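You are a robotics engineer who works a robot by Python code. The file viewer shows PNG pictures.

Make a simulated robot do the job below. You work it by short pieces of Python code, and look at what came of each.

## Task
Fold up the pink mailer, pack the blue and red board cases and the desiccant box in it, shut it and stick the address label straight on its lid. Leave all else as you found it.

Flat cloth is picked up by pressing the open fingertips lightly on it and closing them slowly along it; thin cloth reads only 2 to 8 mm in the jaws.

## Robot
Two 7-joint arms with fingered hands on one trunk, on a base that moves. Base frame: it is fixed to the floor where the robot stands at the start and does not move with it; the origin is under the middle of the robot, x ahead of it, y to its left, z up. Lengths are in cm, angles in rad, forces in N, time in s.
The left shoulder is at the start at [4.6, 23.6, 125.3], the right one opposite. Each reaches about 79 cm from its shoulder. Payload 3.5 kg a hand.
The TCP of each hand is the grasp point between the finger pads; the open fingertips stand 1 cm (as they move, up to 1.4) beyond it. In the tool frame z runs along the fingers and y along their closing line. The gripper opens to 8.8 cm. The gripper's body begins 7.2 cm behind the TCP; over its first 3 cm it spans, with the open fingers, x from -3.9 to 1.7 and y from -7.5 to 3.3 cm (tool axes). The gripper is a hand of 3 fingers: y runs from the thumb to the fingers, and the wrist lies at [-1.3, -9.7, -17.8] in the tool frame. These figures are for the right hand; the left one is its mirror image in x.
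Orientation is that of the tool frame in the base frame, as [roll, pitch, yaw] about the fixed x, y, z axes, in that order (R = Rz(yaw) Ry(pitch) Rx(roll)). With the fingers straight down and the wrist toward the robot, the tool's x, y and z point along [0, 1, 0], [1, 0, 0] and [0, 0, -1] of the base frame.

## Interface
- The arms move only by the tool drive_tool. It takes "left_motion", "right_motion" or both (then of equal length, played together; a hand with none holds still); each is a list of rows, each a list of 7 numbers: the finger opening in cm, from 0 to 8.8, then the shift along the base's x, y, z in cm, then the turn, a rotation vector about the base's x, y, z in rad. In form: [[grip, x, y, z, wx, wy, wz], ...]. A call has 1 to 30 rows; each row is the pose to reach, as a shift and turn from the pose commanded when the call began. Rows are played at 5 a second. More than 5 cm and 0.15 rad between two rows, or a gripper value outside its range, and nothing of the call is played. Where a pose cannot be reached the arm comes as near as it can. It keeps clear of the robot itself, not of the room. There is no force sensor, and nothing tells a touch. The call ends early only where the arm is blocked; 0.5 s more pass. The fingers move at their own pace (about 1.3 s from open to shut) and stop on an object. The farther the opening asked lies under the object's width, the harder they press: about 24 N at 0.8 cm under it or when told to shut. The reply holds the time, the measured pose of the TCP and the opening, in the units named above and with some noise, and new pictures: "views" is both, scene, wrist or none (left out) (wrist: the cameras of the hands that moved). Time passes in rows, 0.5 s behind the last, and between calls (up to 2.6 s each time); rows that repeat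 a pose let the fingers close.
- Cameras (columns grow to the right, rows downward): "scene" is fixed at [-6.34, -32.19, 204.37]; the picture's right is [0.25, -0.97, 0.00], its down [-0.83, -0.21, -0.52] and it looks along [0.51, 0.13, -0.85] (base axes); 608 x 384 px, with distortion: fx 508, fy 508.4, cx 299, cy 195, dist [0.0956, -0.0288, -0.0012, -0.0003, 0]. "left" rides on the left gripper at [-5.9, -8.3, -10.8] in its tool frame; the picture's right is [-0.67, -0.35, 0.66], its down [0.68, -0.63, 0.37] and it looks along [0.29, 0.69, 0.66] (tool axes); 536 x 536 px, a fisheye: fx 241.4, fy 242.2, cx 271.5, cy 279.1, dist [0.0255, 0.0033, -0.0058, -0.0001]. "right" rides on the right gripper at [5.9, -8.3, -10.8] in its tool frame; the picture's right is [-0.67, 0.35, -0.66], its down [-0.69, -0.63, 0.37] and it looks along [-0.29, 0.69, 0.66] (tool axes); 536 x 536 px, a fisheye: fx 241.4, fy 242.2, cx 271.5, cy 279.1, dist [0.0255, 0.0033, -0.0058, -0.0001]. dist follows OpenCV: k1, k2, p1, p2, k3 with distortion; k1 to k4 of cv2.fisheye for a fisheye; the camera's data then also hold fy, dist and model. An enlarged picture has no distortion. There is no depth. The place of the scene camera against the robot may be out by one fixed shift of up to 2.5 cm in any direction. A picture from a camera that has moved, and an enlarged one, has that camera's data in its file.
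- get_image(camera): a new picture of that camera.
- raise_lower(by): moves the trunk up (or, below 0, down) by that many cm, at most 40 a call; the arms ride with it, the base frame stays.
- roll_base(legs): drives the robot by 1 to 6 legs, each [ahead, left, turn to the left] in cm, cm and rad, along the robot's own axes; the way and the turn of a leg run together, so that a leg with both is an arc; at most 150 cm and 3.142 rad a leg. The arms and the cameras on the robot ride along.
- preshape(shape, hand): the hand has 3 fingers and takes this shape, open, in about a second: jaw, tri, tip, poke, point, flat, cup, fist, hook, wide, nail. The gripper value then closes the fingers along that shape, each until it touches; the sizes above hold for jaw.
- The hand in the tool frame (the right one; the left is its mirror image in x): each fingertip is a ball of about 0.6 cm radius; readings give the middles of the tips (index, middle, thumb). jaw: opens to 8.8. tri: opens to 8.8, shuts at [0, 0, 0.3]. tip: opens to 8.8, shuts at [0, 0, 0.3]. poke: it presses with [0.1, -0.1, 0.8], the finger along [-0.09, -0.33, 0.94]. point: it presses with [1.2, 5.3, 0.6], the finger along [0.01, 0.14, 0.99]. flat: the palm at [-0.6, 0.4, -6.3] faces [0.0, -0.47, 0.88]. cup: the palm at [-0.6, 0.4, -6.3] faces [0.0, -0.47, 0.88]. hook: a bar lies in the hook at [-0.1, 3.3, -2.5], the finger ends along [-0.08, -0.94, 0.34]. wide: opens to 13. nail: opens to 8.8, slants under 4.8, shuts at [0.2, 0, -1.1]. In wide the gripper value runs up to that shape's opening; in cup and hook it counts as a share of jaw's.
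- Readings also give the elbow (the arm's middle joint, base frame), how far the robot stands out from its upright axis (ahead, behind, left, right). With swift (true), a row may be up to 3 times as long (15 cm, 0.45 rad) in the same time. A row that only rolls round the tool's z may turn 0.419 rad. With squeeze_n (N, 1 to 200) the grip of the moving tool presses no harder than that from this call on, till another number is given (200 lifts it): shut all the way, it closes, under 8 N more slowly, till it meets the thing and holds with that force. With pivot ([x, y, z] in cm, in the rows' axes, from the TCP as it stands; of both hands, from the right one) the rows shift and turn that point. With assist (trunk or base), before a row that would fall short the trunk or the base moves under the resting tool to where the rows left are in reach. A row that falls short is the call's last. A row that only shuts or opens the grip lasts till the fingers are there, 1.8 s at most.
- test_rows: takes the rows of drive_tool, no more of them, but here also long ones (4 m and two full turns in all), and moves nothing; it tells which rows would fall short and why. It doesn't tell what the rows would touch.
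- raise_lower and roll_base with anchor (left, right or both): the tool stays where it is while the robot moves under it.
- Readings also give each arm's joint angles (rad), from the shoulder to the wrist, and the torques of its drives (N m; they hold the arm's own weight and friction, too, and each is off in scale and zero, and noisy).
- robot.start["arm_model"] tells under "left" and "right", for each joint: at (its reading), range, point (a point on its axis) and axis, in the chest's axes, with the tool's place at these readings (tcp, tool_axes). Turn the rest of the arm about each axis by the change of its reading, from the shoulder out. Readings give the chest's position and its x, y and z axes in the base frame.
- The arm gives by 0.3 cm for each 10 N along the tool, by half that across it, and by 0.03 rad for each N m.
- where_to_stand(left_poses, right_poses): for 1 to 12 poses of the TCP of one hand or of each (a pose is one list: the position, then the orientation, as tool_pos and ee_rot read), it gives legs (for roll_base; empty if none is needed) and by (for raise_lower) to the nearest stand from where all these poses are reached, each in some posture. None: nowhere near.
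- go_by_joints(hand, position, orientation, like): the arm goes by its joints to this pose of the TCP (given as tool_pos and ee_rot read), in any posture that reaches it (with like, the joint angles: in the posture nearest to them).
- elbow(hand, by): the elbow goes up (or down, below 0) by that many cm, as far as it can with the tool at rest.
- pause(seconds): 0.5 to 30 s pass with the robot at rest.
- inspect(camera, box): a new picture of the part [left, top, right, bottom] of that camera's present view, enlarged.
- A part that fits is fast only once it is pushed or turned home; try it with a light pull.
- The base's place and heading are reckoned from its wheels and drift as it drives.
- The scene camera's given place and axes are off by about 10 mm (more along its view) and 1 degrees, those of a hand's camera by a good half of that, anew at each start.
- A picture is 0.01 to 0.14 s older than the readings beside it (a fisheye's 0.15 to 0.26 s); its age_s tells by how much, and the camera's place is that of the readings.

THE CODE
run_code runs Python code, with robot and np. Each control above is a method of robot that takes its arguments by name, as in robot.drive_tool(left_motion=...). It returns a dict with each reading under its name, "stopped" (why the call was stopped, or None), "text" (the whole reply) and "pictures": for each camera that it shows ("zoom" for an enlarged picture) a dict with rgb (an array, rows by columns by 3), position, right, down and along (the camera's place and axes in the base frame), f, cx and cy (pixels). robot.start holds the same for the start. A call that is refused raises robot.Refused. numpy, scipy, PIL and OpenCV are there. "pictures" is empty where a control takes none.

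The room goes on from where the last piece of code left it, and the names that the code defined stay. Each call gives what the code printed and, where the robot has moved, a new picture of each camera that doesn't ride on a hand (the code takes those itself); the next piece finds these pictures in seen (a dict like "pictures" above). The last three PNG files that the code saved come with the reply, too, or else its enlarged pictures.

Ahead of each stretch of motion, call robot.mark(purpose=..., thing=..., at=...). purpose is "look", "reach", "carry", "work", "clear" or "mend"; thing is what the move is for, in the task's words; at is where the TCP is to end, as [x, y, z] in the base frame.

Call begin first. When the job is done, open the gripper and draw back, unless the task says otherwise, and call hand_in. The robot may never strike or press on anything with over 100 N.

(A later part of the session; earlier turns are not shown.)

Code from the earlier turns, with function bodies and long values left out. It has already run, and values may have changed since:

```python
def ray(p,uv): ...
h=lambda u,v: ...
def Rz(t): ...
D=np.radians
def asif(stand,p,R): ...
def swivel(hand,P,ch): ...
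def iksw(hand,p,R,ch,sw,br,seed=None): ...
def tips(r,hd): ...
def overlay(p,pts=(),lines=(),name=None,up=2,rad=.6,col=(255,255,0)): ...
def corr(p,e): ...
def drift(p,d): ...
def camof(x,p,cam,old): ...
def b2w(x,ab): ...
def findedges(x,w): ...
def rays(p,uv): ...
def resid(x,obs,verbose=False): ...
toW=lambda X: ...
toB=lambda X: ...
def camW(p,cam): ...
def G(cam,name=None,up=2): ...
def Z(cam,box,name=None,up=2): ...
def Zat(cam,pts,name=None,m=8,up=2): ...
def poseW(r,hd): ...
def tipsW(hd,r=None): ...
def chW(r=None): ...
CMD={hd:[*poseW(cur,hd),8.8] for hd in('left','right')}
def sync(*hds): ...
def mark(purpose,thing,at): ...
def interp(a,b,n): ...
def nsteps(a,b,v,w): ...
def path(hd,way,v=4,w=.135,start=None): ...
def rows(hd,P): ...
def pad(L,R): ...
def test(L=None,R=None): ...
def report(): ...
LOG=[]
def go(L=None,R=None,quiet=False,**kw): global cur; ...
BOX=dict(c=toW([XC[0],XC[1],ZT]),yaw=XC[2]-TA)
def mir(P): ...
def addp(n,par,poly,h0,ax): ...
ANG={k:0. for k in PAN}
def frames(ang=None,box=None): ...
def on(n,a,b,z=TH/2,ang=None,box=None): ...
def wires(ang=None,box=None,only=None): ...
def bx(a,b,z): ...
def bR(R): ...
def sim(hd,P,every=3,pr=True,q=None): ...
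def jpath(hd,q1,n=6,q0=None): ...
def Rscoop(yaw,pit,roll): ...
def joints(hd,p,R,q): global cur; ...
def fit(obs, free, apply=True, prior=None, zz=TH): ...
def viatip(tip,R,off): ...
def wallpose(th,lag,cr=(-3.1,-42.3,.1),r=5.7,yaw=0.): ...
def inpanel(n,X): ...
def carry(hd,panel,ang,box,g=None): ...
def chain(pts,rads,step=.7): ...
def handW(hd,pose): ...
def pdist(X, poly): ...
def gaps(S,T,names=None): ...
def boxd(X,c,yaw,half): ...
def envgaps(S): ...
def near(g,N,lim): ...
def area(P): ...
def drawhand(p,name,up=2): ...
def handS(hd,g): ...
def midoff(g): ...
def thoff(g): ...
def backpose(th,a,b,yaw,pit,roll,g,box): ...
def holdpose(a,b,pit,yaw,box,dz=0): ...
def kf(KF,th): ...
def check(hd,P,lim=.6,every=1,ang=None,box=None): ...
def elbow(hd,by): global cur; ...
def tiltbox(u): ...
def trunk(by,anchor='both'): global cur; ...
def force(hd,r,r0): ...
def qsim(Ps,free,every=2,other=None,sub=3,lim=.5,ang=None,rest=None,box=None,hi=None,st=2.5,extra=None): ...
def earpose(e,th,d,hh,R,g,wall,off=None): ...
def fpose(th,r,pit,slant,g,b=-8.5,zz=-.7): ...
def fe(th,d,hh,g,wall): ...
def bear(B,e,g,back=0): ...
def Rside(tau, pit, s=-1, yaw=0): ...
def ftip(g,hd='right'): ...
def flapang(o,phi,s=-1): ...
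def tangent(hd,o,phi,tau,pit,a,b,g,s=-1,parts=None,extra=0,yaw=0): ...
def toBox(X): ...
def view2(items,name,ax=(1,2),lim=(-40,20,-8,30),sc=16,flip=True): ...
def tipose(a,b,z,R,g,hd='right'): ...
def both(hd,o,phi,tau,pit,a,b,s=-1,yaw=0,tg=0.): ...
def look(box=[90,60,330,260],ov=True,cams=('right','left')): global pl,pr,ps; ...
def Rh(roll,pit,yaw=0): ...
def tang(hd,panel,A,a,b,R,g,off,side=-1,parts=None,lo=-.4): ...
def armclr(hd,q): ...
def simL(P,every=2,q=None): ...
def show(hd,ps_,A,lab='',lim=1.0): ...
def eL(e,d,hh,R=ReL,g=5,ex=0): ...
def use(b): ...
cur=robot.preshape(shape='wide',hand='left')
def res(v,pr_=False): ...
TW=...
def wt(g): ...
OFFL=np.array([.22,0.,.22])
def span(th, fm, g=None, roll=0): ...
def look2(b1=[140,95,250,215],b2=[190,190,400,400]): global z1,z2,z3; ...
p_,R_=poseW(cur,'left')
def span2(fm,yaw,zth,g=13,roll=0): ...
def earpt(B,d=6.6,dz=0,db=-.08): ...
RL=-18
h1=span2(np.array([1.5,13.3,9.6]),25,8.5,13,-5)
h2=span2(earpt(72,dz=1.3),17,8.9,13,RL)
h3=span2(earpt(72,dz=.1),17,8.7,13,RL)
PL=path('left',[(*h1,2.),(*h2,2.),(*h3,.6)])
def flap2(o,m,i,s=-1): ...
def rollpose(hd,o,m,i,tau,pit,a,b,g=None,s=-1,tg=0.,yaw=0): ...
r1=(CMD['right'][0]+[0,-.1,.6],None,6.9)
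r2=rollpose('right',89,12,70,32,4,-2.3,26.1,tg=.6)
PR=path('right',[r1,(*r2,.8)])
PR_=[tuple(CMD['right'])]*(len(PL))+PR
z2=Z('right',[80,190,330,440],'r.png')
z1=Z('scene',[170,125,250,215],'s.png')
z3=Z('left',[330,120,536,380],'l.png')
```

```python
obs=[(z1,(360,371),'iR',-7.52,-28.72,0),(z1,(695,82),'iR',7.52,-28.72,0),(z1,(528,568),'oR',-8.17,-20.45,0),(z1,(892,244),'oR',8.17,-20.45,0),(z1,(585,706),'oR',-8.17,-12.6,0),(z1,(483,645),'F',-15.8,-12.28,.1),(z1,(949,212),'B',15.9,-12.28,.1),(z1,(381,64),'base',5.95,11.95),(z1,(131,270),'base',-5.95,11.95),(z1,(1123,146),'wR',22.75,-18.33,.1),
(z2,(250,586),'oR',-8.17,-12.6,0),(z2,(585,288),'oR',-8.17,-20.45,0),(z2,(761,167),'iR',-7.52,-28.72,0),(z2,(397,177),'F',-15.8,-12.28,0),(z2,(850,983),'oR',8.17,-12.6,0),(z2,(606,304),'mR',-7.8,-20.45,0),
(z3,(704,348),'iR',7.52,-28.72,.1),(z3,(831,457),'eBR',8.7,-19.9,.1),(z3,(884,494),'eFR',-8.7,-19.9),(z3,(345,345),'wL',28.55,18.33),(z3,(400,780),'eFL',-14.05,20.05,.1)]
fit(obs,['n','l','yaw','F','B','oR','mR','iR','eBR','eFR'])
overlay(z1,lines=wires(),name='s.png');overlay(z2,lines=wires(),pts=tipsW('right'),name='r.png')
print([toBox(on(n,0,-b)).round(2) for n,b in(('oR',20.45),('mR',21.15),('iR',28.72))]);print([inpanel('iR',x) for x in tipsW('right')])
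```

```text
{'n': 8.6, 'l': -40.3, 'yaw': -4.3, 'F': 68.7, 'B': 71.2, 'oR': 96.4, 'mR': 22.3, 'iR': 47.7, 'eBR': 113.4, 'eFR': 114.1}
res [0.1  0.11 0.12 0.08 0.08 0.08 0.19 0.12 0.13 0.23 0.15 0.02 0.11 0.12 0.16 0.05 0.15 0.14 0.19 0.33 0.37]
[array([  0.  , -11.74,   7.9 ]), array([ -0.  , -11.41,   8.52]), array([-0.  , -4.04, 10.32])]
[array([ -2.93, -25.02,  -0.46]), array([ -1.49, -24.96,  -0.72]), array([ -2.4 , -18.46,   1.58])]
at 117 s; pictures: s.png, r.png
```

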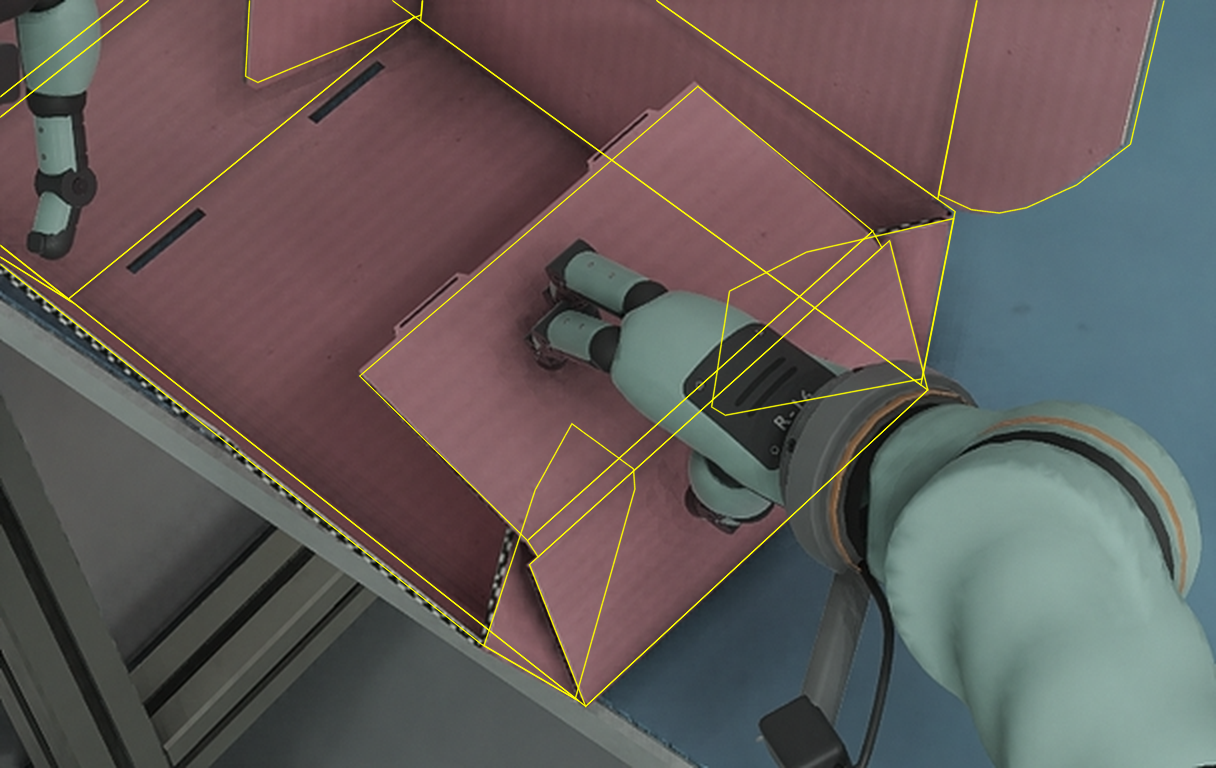

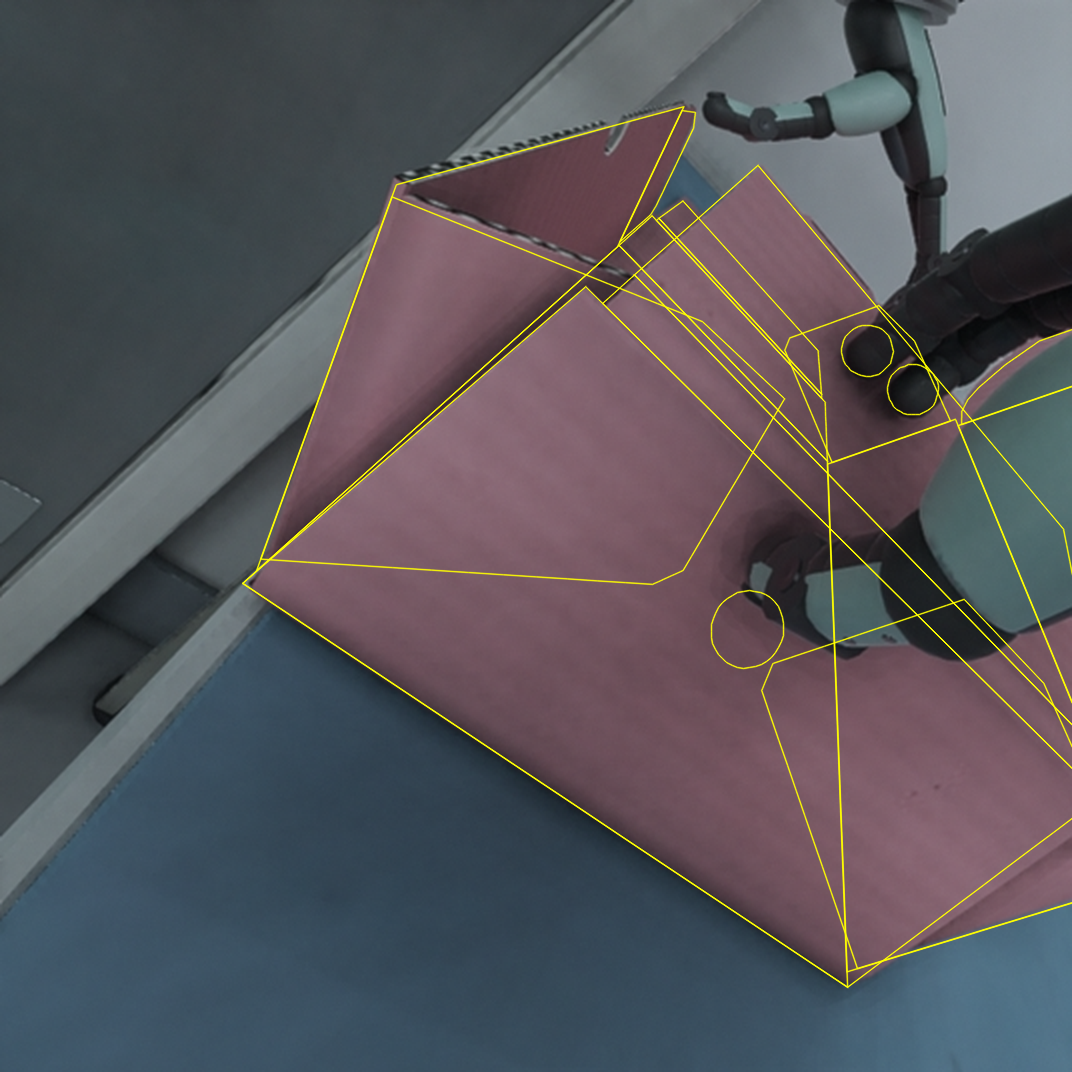

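```python
def tipsnow(hd):
    t=robot.test_rows(**{hd+'_motion':[[float(CMD[hd][2]),0,0,0,0,0,0]]})['text']
    X=toW(np.array(eval(t.split(hd+' fingertips at the last pose, as now bent (base frame): ')[1].split('\n')[0])));return X
X=tipsnow('right');p_,R_=poseW(cur,'right');print((X-p_)@R_,toBox(X),cur['right_fingertips'],CMD['right'][2])
for r in LOG[-8:]: print(r['time_s'],r['right_opening'],r['right_fingertips'])
z2=Z('right',[200,240,360,400]);overlay(z2,pts=X,name='r.png');print(z2['raw'].get('age_s'))
```

```text
[[ 0.45  3.32  0.43]
 [-0.94  3.32  0.29]
 [ 0.03 -3.52  0.31]] [[ -2.87  -7.9    9.9 ]
 [ -1.48  -8.02  10.1 ]
 [ -2.38 -13.77   6.4 ]] [[0.51, 3.48, 0.44], [-0.94, 3.49, 0.27], [0.04, -3.39, 0.34]] 6.000000000000011
103.0 7.43 [[0.53, 4.37, 0.34], [-0.94, 4.26, 0.28], [0.01, -4.41, 0.23]]
105.4 7.04 [[0.48, 4.19, 0.25], [-0.99, 4.22, 0.18], [0.01, -4.16, 0.18]]
107.7 6.86 [[0.46, 3.96, 0.28], [-0.93, 4.13, 0.34], [-0.02, -4.15, 0.17]]
110.1 6.76 [[0.46, 3.96, 0.28], [-0.93, 4.13, 0.34], [-0.02, -4.15, 0.17]]
112.3 6.8 [[0.57, 4.01, 0.22], [-0.93, 4.13, 0.34], [-0.02, -4.15, 0.17]]
113.2 6.88 [[0.5, 3.94, 0.4], [-0.93, 4.13, 0.34], [-0.02, -4.15, 0.17]]
115.0 6.73 [[0.47, 4.13, 0.46], [-0.92, 3.72, 0.32], [-0.02, -4.15, 0.17]]
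117.4 5.76 [[0.51, 3.48, 0.44], [-0.94, 3.49, 0.27], [0.04, -3.39, 0.34]]
0.232
at 117 s; pictures: scene, r.png
```

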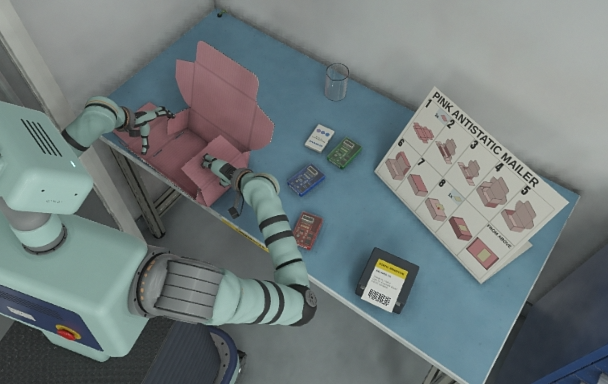

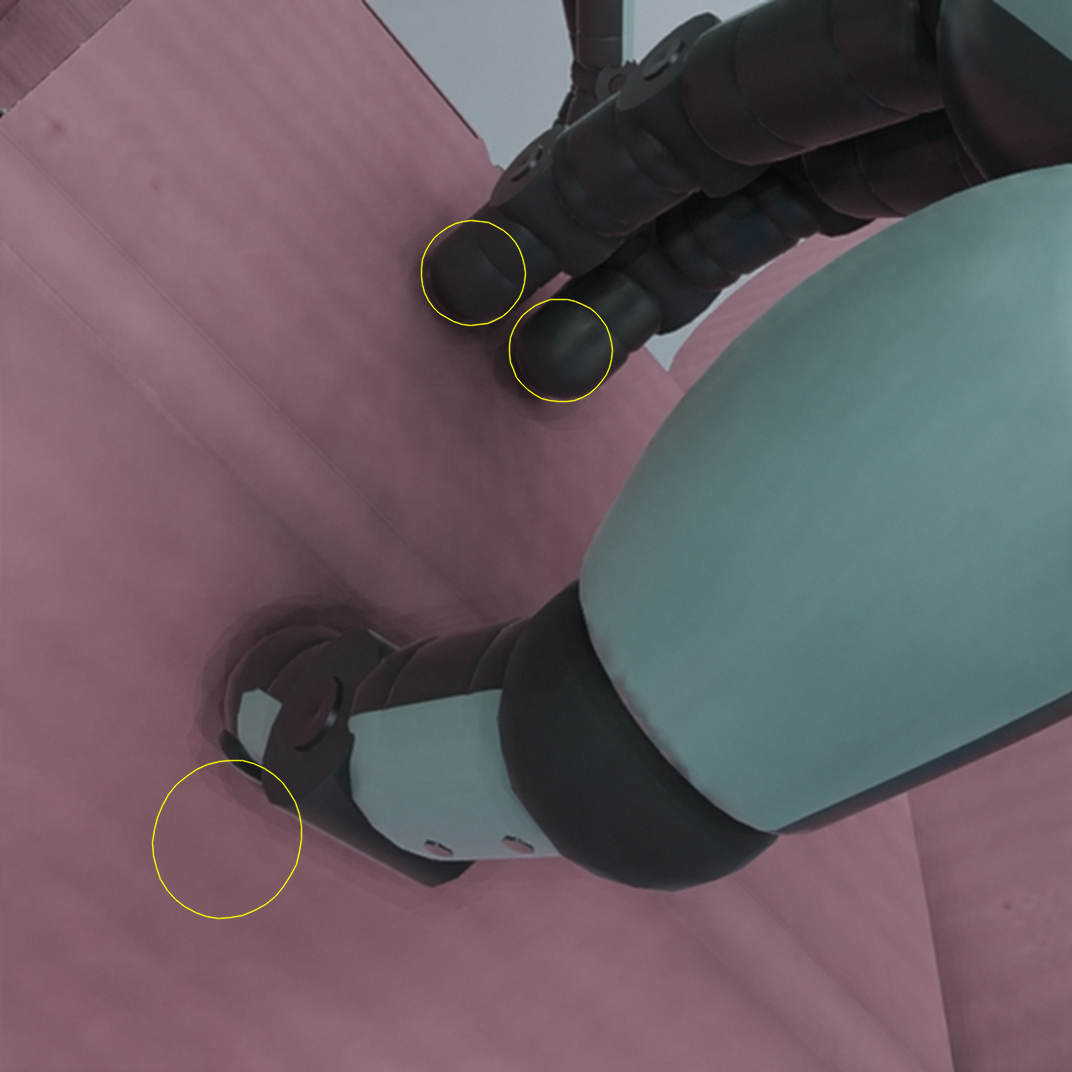

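```python
ws=[span2(earpt(B_,6.7,dz=dz),yw,zt,13,RL) for B_,dz,yw,zt in((72,-.05,17,8.7),(77,-.1,16,8.6),(82,-.1,15,8.5),(86,-.15,14,8.4),(89.5,-.15,13,8.1),(90,-.15,13,7.3))]
for q_ in ws: print(toBox(q_[0]+OFFL+wt(13)@q_[1].T).round(2).tolist())
print(toBox(on('F',-15.8,9,0)))
P=path('left',[(*w,1.) for w in ws]);simL(P,3)
mark('work','pink mailer (hold back and front wall upright)',ws[-1][0])
go(L=[(p,R,13) for p,R,g in P])
ANG['B']=89
print(toBox(tipsW('left')),toBox(tipsW('right')))
look2(b2=[190,200,420,400]);overlay(z3,lines=wires(),name='l.png');
```

```text
[[3.94, 11.91, 8.38], [3.61, 13.32, 7.95], [-9.82, 8.46, 8.7]]
[[3.24, 11.91, 7.92], [2.93, 13.33, 7.49], [-10.56, 8.71, 8.6]]
[[2.58, 11.91, 7.45], [2.29, 13.33, 7.01], [-11.25, 8.95, 8.5]]
[[2.08, 11.91, 6.98], [1.8, 13.33, 6.54], [-11.77, 9.2, 8.4]]
[[1.67, 11.91, 6.59], [1.41, 13.33, 6.15], [-12.22, 9.44, 8.1]]
[[1.6, 11.9, 6.53], [1.36, 13.33, 6.1], [-12.34, 9.43, 7.3]]
[-11.03   9.     7.17]
  2 [ 0.49  0.47 -0.29  1.86  1.09 -1.66  1.09] err 0.0 elb [-31. -18.  13.] wr [ -5. -24.  24.] handle 8.6 post 14.2 maxl -17.7
  5 [ 0.44  0.49 -0.28  1.88  1.08 -1.6   1.01] err 0.0 elb [-32. -18.  13.] wr [ -6. -24.  22.] handle 8.5 post 14.1 maxl -17.5
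  msg ["left joints allow a turn about the tool's z of: [4.887, -1.396]"]
t 119.1
  left W [  3.88 -29.49   5.61] err [ 0.08 -0.07  0.15] [ 0.1  0.2 -0.2] open 12.91 elb [-32. -17.  13.] 
     q [0.438, 0.494, -0.283, 1.888, 1.087, -1.602, 1.019] tq [9.45, 3.07, 1.93, 3.09, 0.01, 0.13, 0.03]
  right W [  5.36 -51.02   8.56] err [0.07 0.12 0.06] [ 0.1 -0.1  0.3] open 6.2 elb [-13. -92.  14.] 
     q [0.417, 0.644, -0.497, 1.897, 1.607, -0.852, -0.534] tq [6.77, 4.82, 3.35, 2.85, 0.22, 0.05, -0.14]
[[  1.01  11.65   6.29]
 [  1.33  13.12   6.03]
 [-12.44   9.35   7.24]] [[ -2.92  -7.69  10.14]
 [ -1.37  -7.74  10.27]
 [ -2.28 -13.92   6.41]]
at 119 s; pictures: scene, s.png, r.png, l.png
```

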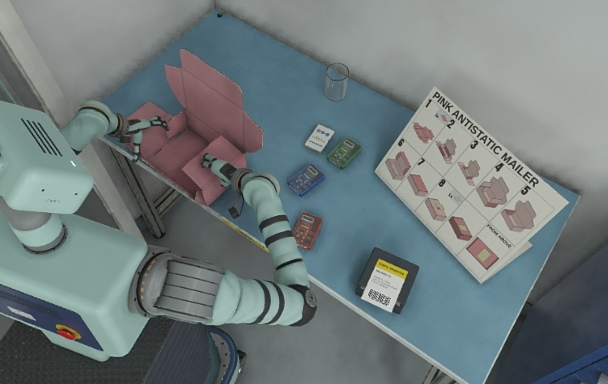

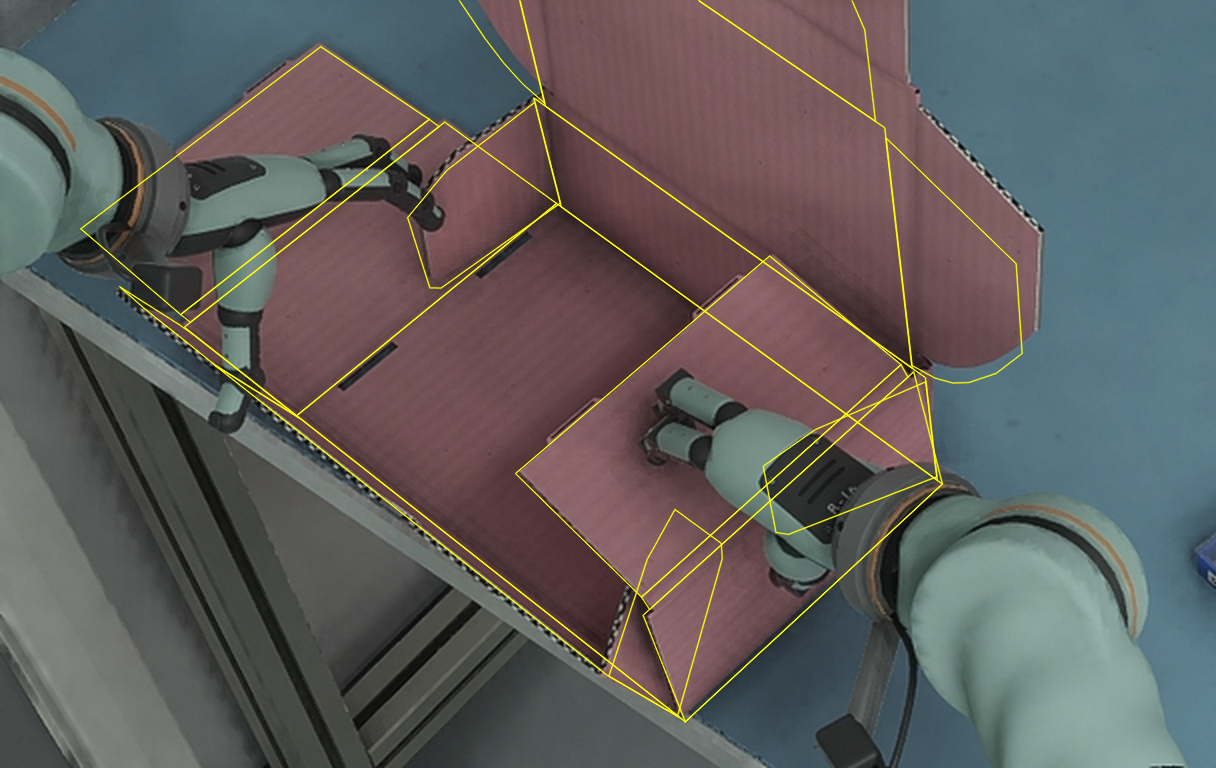

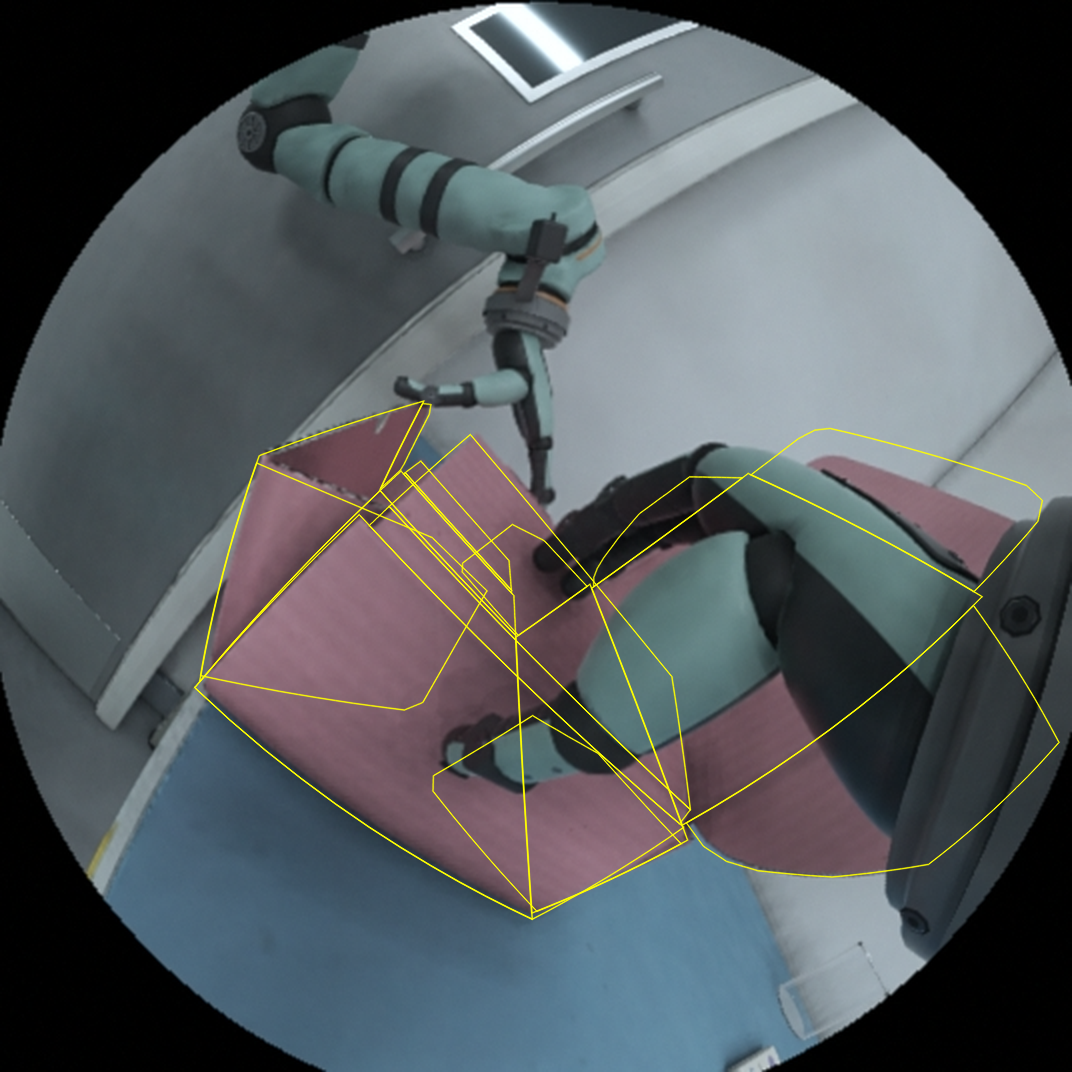

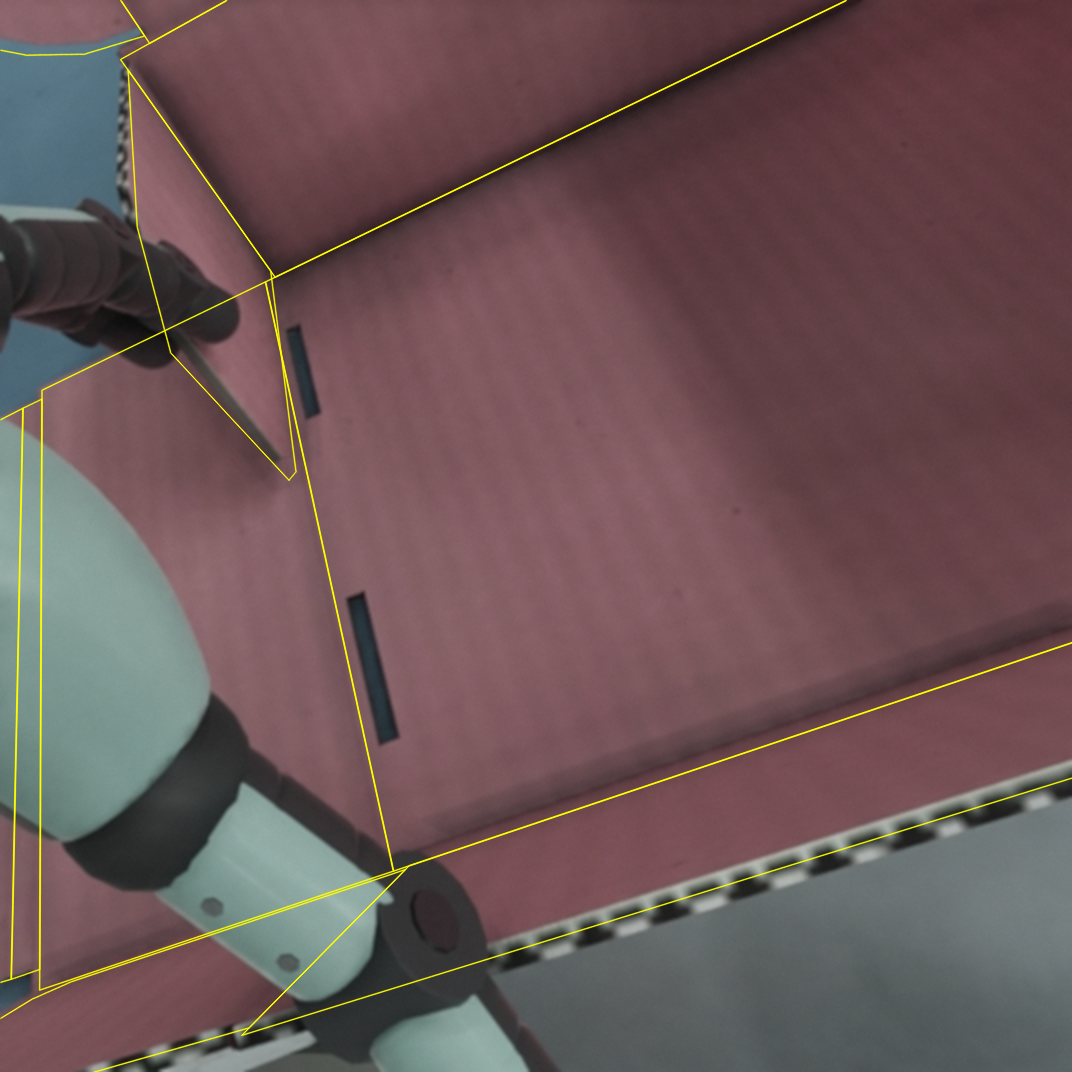

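```python
z3=Z('left',[200,225,290,315],'l.png');z1=Z('scene',[150,110,200,145],'s.png');z2=Z('right',[180,160,300,280],'r.png');print(cur['left_fingertips'])
```

```text
[[-0.38, 6.57, -1.0], [1.0, 7.19, -1.21], [-0.02, -7.1, -1.27]]
at 119 s; pictures: l.png, s.png, r.png
```

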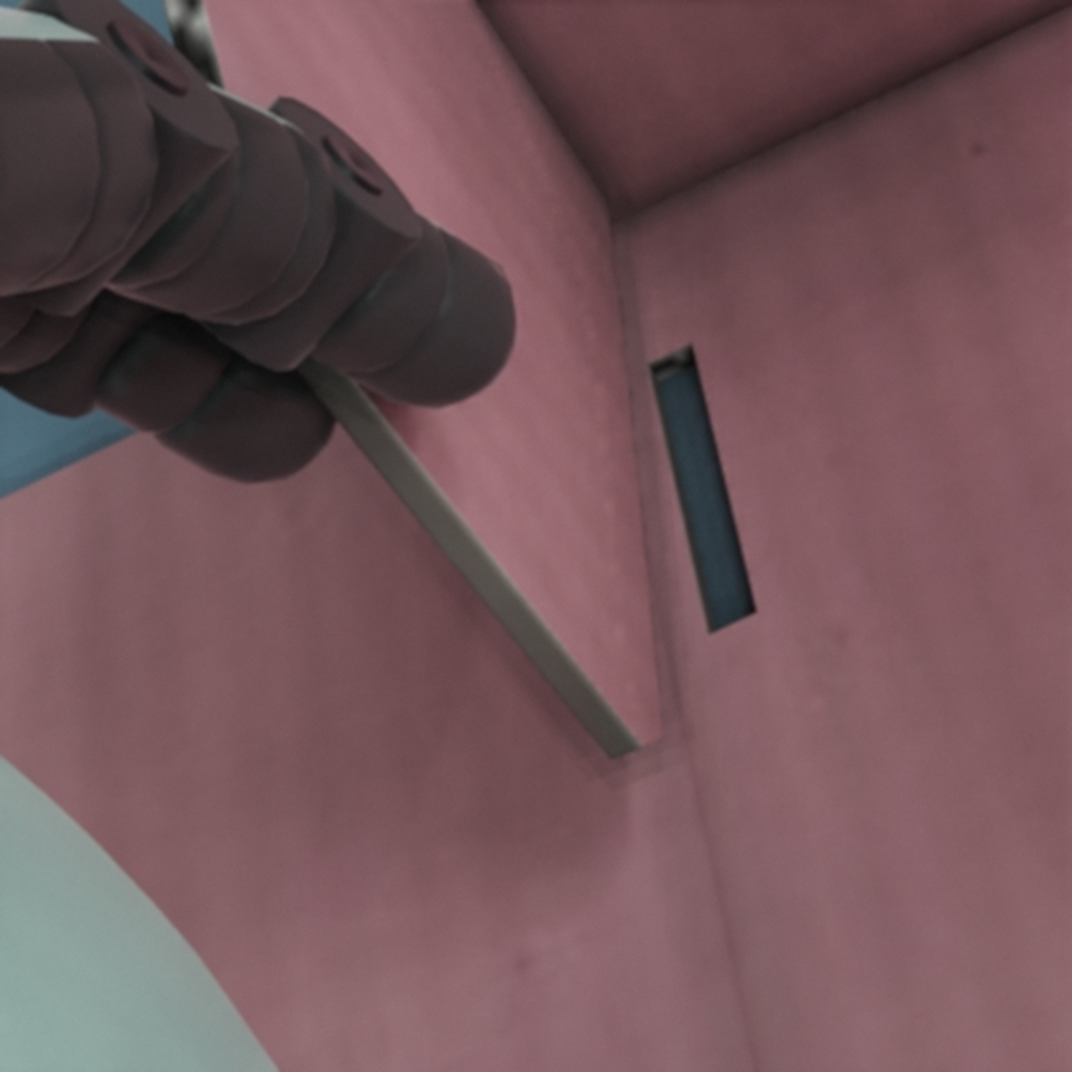

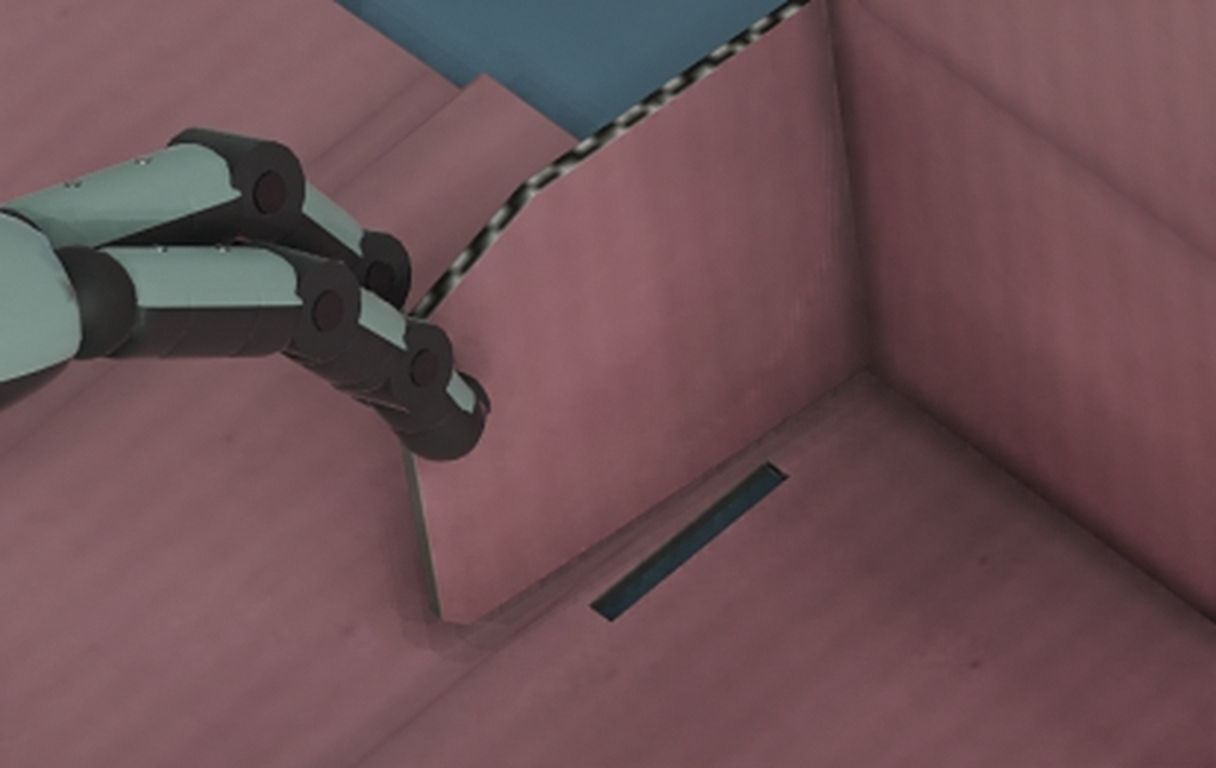

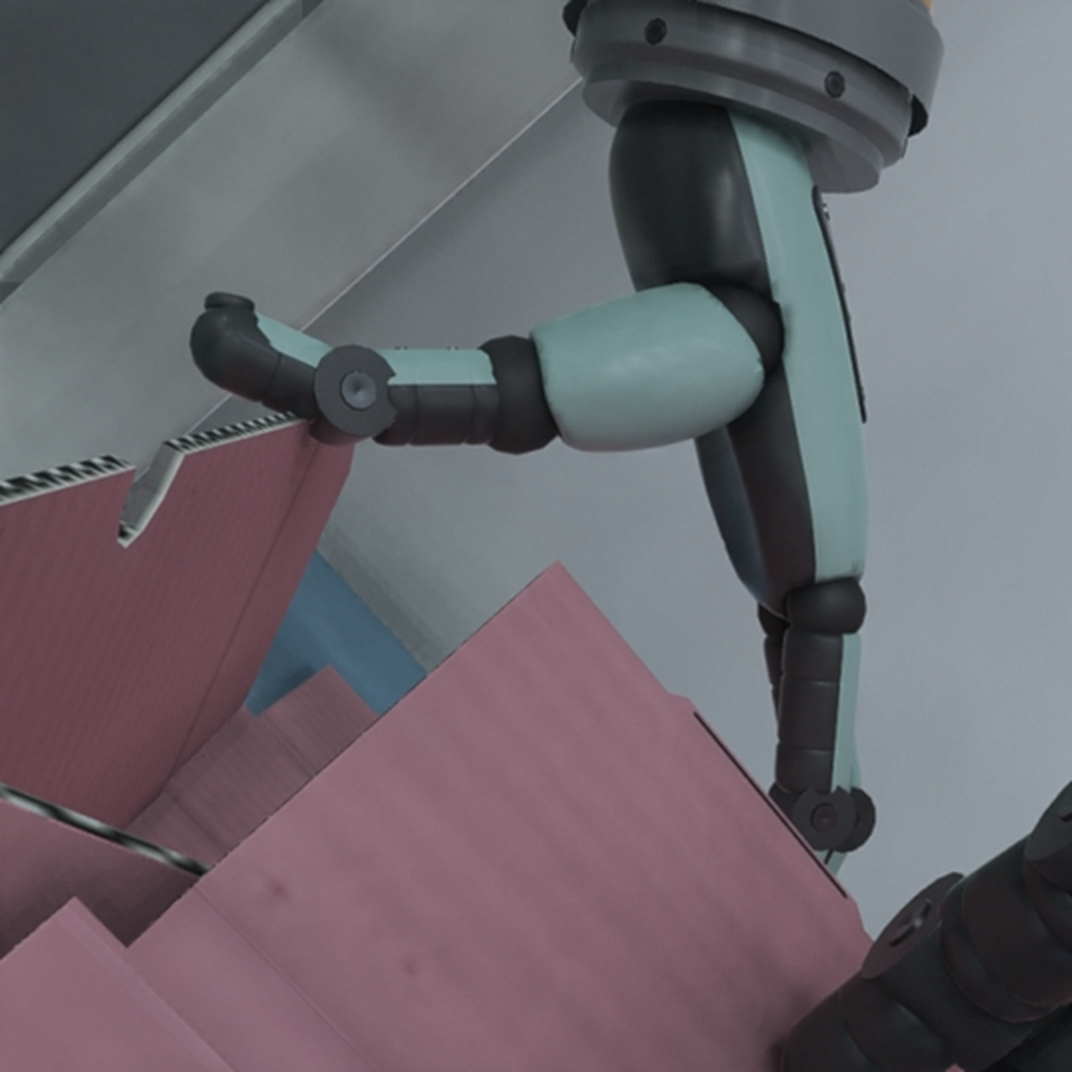

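```python
GW=[0,4.9,8.4,10,11.2,12.35,13]
TW=np.array([[[-.5,.6,.3],[.9,.6,.3],[0,-.7,.3]],[[-.5,3.07,.33],[.88,3.1,.25],[.03,-3.22,.28]],[[-.54,4.8,.2],[.88,4.85,.3],[.03,-4.9,.15]],[[-.5,5.55,0],[.92,5.6,0],[0,-5.65,-.1]],[[-.5,6.15,-.35],[1,6.22,-.4],[0,-6.3,-.5]],[[-.48,6.74,-.85],[1.08,6.85,-.95],[0,-6.9,-1.05]],[[-.38,7.05,-1.18],[1.13,7.13,-1.22],[0,-7.13,-1.3]]])
P=[];gs=[13,13,12.55,12.1,11.65,11.2,10.75,10.3,10.3]
fa=[1.75,2.0,2.05,2.05,2.05,2.05,2.0,1.9,1.8];fz=[6.28,6.25,6.2,6.15,6.1,6.08,6.05,6.02,6.];tz=[7.25,7.2,7.2,7.22,7.25,7.27,7.3,7.3,7.3]
for g,a,z,zt,yw in zip(gs,fa,fz,tz,np.linspace(13,16,9)):
    P.append(span2(np.array([a,12.6,z]),yw,zt,g,RL));q_=P[-1];print(g,toBox(q_[0]+OFFL+wt(g)@q_[1].T).round(2).tolist())
u=Rz(BOX['yaw'])@[0,-1,0]
PR=path('right',[(CMD['right'][0]+u*.95+[0,0,.03],None,None)],v=.35)
go(L=P,R=PR)
ANG.update(F=88,B=88,oR=90,eFR=95,eBR=95)
print(cur['left_fingertips'],toBox(tipsW('left')),toBox(tipsW('right')))
look2(b2=[190,200,420,400]);overlay(z3,lines=wires(),name='l.png');
```

```text
13 [[1.87, 11.89, 6.5], [1.63, 13.31, 6.06], [-12.08, 9.41, 7.25]]
13 [[2.12, 11.89, 6.47], [1.88, 13.31, 6.03], [-11.81, 9.32, 7.2]]
12.55 [[2.18, 11.86, 6.4], [1.92, 13.34, 6.0], [-11.38, 9.31, 7.2]]
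12.1 [[2.18, 11.86, 6.35], [1.92, 13.34, 5.95], [-10.94, 9.33, 7.22]]
11.65 [[2.19, 11.88, 6.31], [1.91, 13.32, 5.89], [-10.45, 9.37, 7.25]]
11.2 [[2.21, 11.9, 6.29], [1.89, 13.3, 5.87], [-9.96, 9.41, 7.27]]
10.75 [[2.16, 11.92, 6.27], [1.84, 13.28, 5.83], [-9.53, 9.46, 7.3]]
10.3 [[2.07, 11.93, 6.24], [1.73, 13.27, 5.8], [-9.15, 9.51, 7.3]]
10.3 [[1.97, 11.94, 6.22], [1.63, 13.26, 5.78], [-9.22, 9.44, 7.3]]
  msg ["left joints allow a turn about the tool's z of: [4.887, -1.396]", "right joints allow a turn about the tool's z of: [1.396, -5.76]"]
t 121.3
  left W [  5.84 -29.11   6.54] err [0.29 0.02 0.22] [-0.  -0.2 -0.1] open 12.26 elb [-30. -18.  14.] 
     q [0.517, 0.476, -0.284, 1.822, 1.107, -1.672, 1.11] tq [11.0, 3.27, 3.13, 4.55, 0.01, 0.36, 0.05]
  right W [  5.19 -52.03   8.57] err [-0.03  0.06  0.04] [ 0.1 -0.1  0.3] open 6.16 elb [-14. -92.  15.] 
     q [0.396, 0.667, -0.485, 1.911, 1.635, -0.852, -0.555] tq [6.34, 6.69, 3.77, 2.42, 0.02, -0.02, -0.12]
[[-0.6, 6.11, -0.68], [0.9, 6.6, -0.82], [0.03, -6.28, -0.66]] [[ 2.47 12.16  6.79]
 [ 2.54 13.69  6.41]
 [-9.61  9.53  7.75]] [[ -3.02  -8.71  10.15]
 [ -1.51  -8.91  10.36]
 [ -2.38 -14.94   6.42]]
at 121 s; pictures: scene, s.png, r.png, l.png
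```

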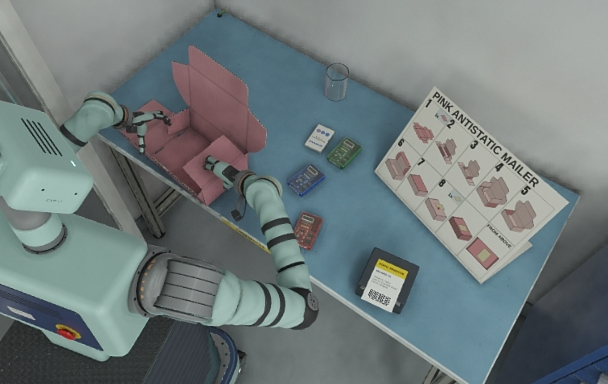

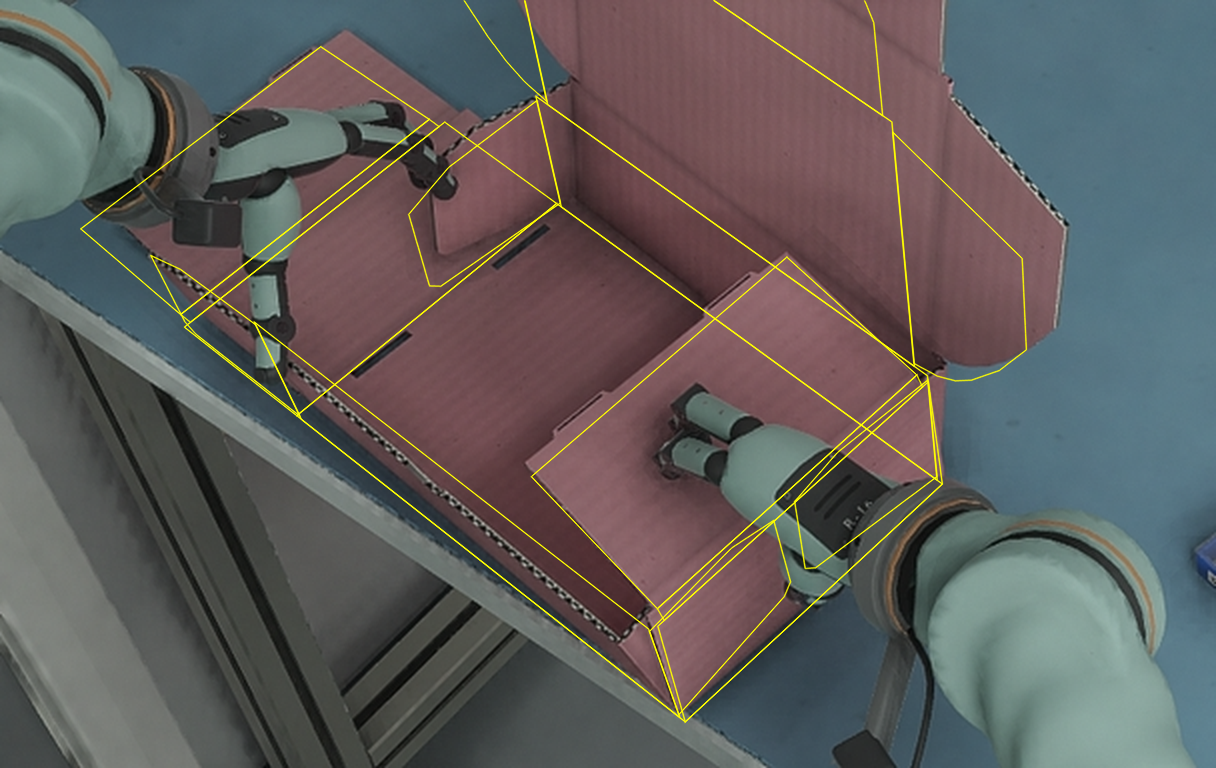

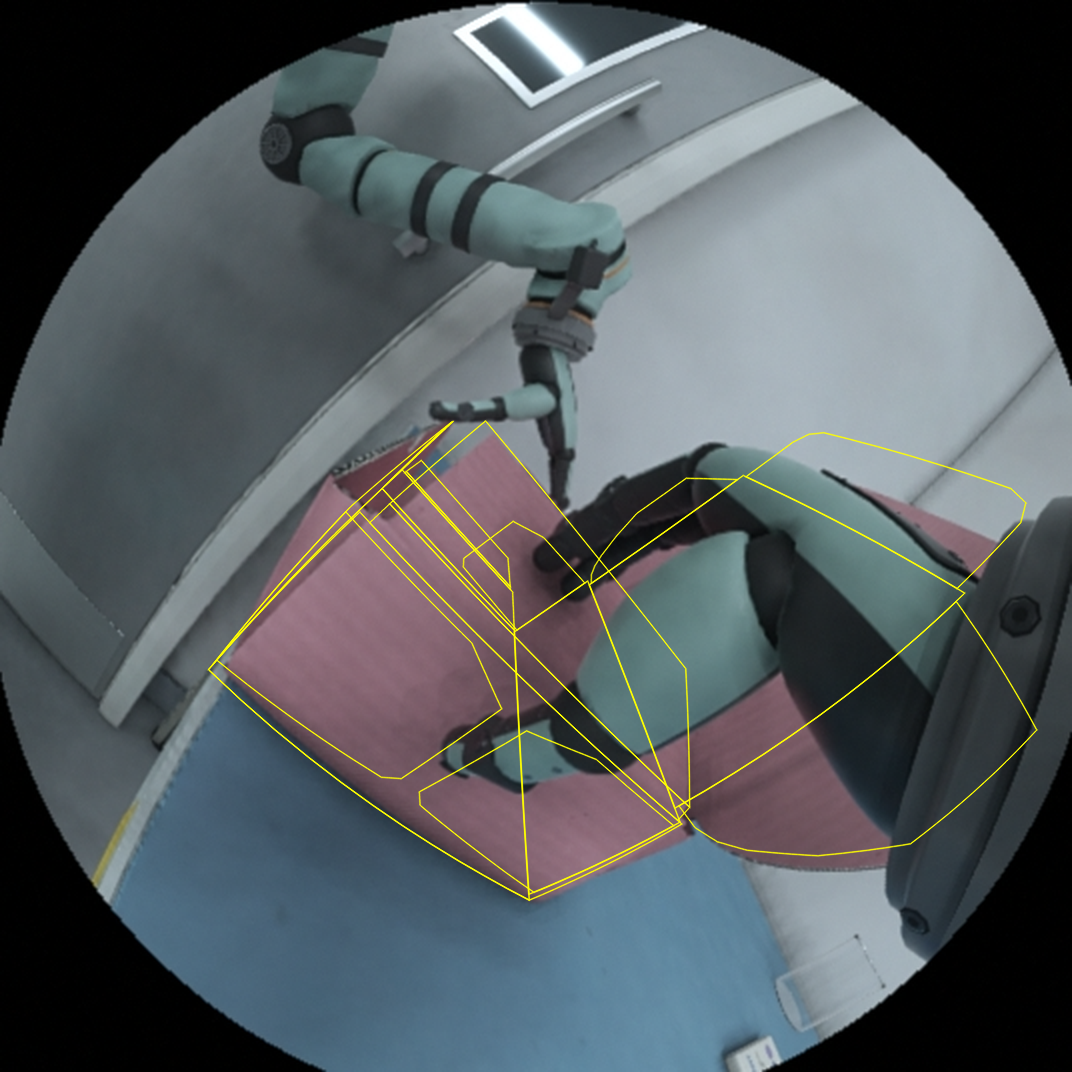

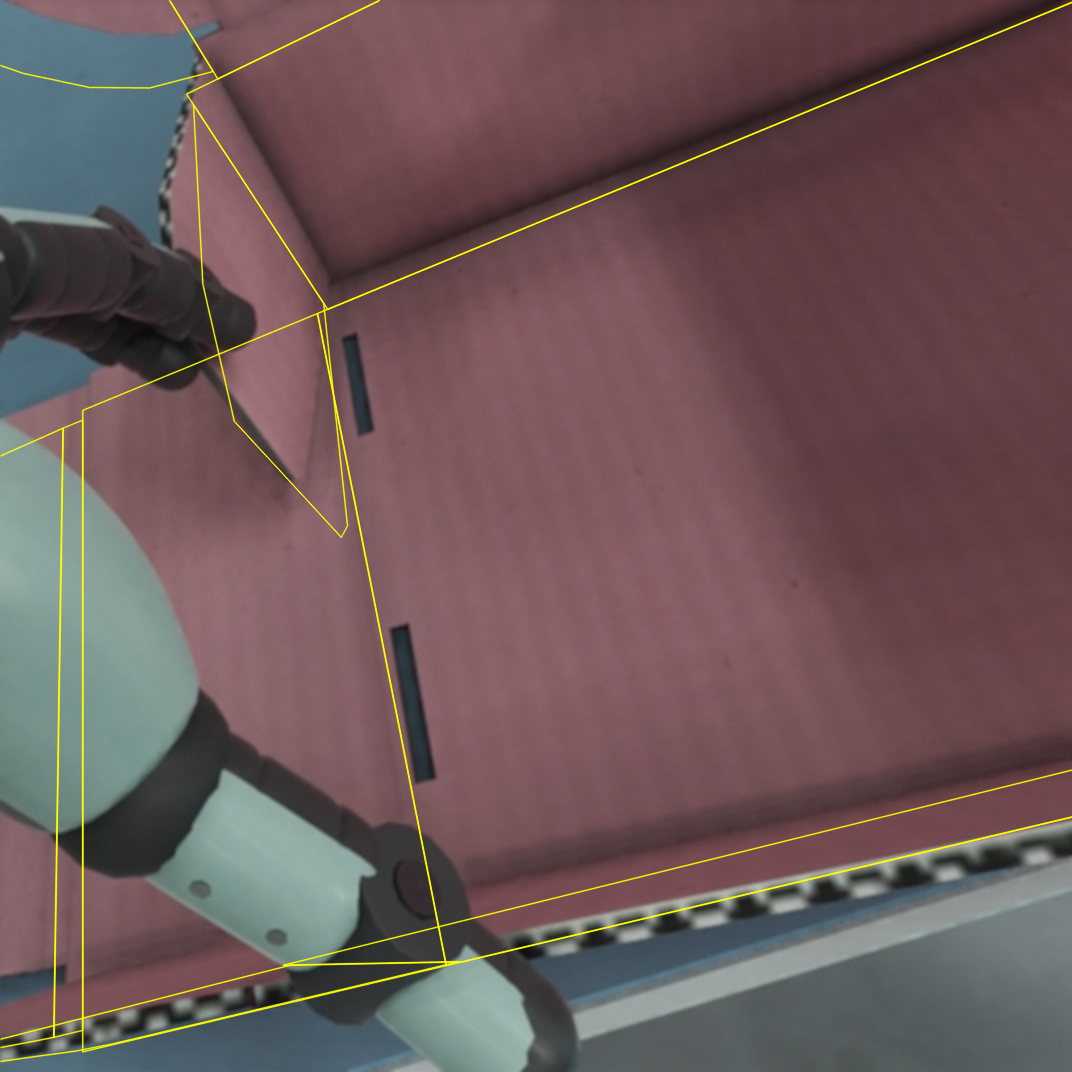

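```python
go(L=[tuple(CMD['left'])]*3,squeeze_n=10)
print(cur['left_fingertips'],toBox(tipsW('left')),toBox(tipsW('right')))
look2(b2=[190,200,420,400]);overlay(z3,name='l.png');overlay(z1,name='s.png');overlay(z2,name='r.png');
```

```text
msg ["left joints allow a turn about the tool's z of: [4.887, -1.396]"]
t 122.2
  left W [  5.83 -29.12   6.54] err [0.29 0.01 0.22] [ 0.   0.  -0.3] open 12.24 elb [-30. -18.  14.] 
     q [0.517, 0.476, -0.284, 1.822, 1.108, -1.674, 1.108] tq [10.9, 3.31, 2.94, 3.87, -0.08, 0.43, 0.03]
  right W [  5.19 -52.05   8.56] err [-0.03  0.04  0.03] [ 0.1 -0.1  0.3] open 6.15 elb [-14. -92.  15.] 
     q [0.396, 0.667, -0.485, 1.911, 1.635, -0.852, -0.555] tq [6.03, 6.62, 3.52, 2.87, 0.14, 0.04, -0.09]
[[-0.6, 6.11, -0.68], [0.9, 6.6, -0.82], [0.03, -6.28, -0.66]] [[ 2.48 12.12  6.77]
 [ 2.54 13.66  6.39]
 [-9.62  9.54  7.77]] [[ -3.01  -8.73  10.14]
 [ -1.56  -8.83  10.3 ]
 [ -2.37 -14.96   6.41]]
at 122 s; pictures: scene, l.png, s.png, r.png
```

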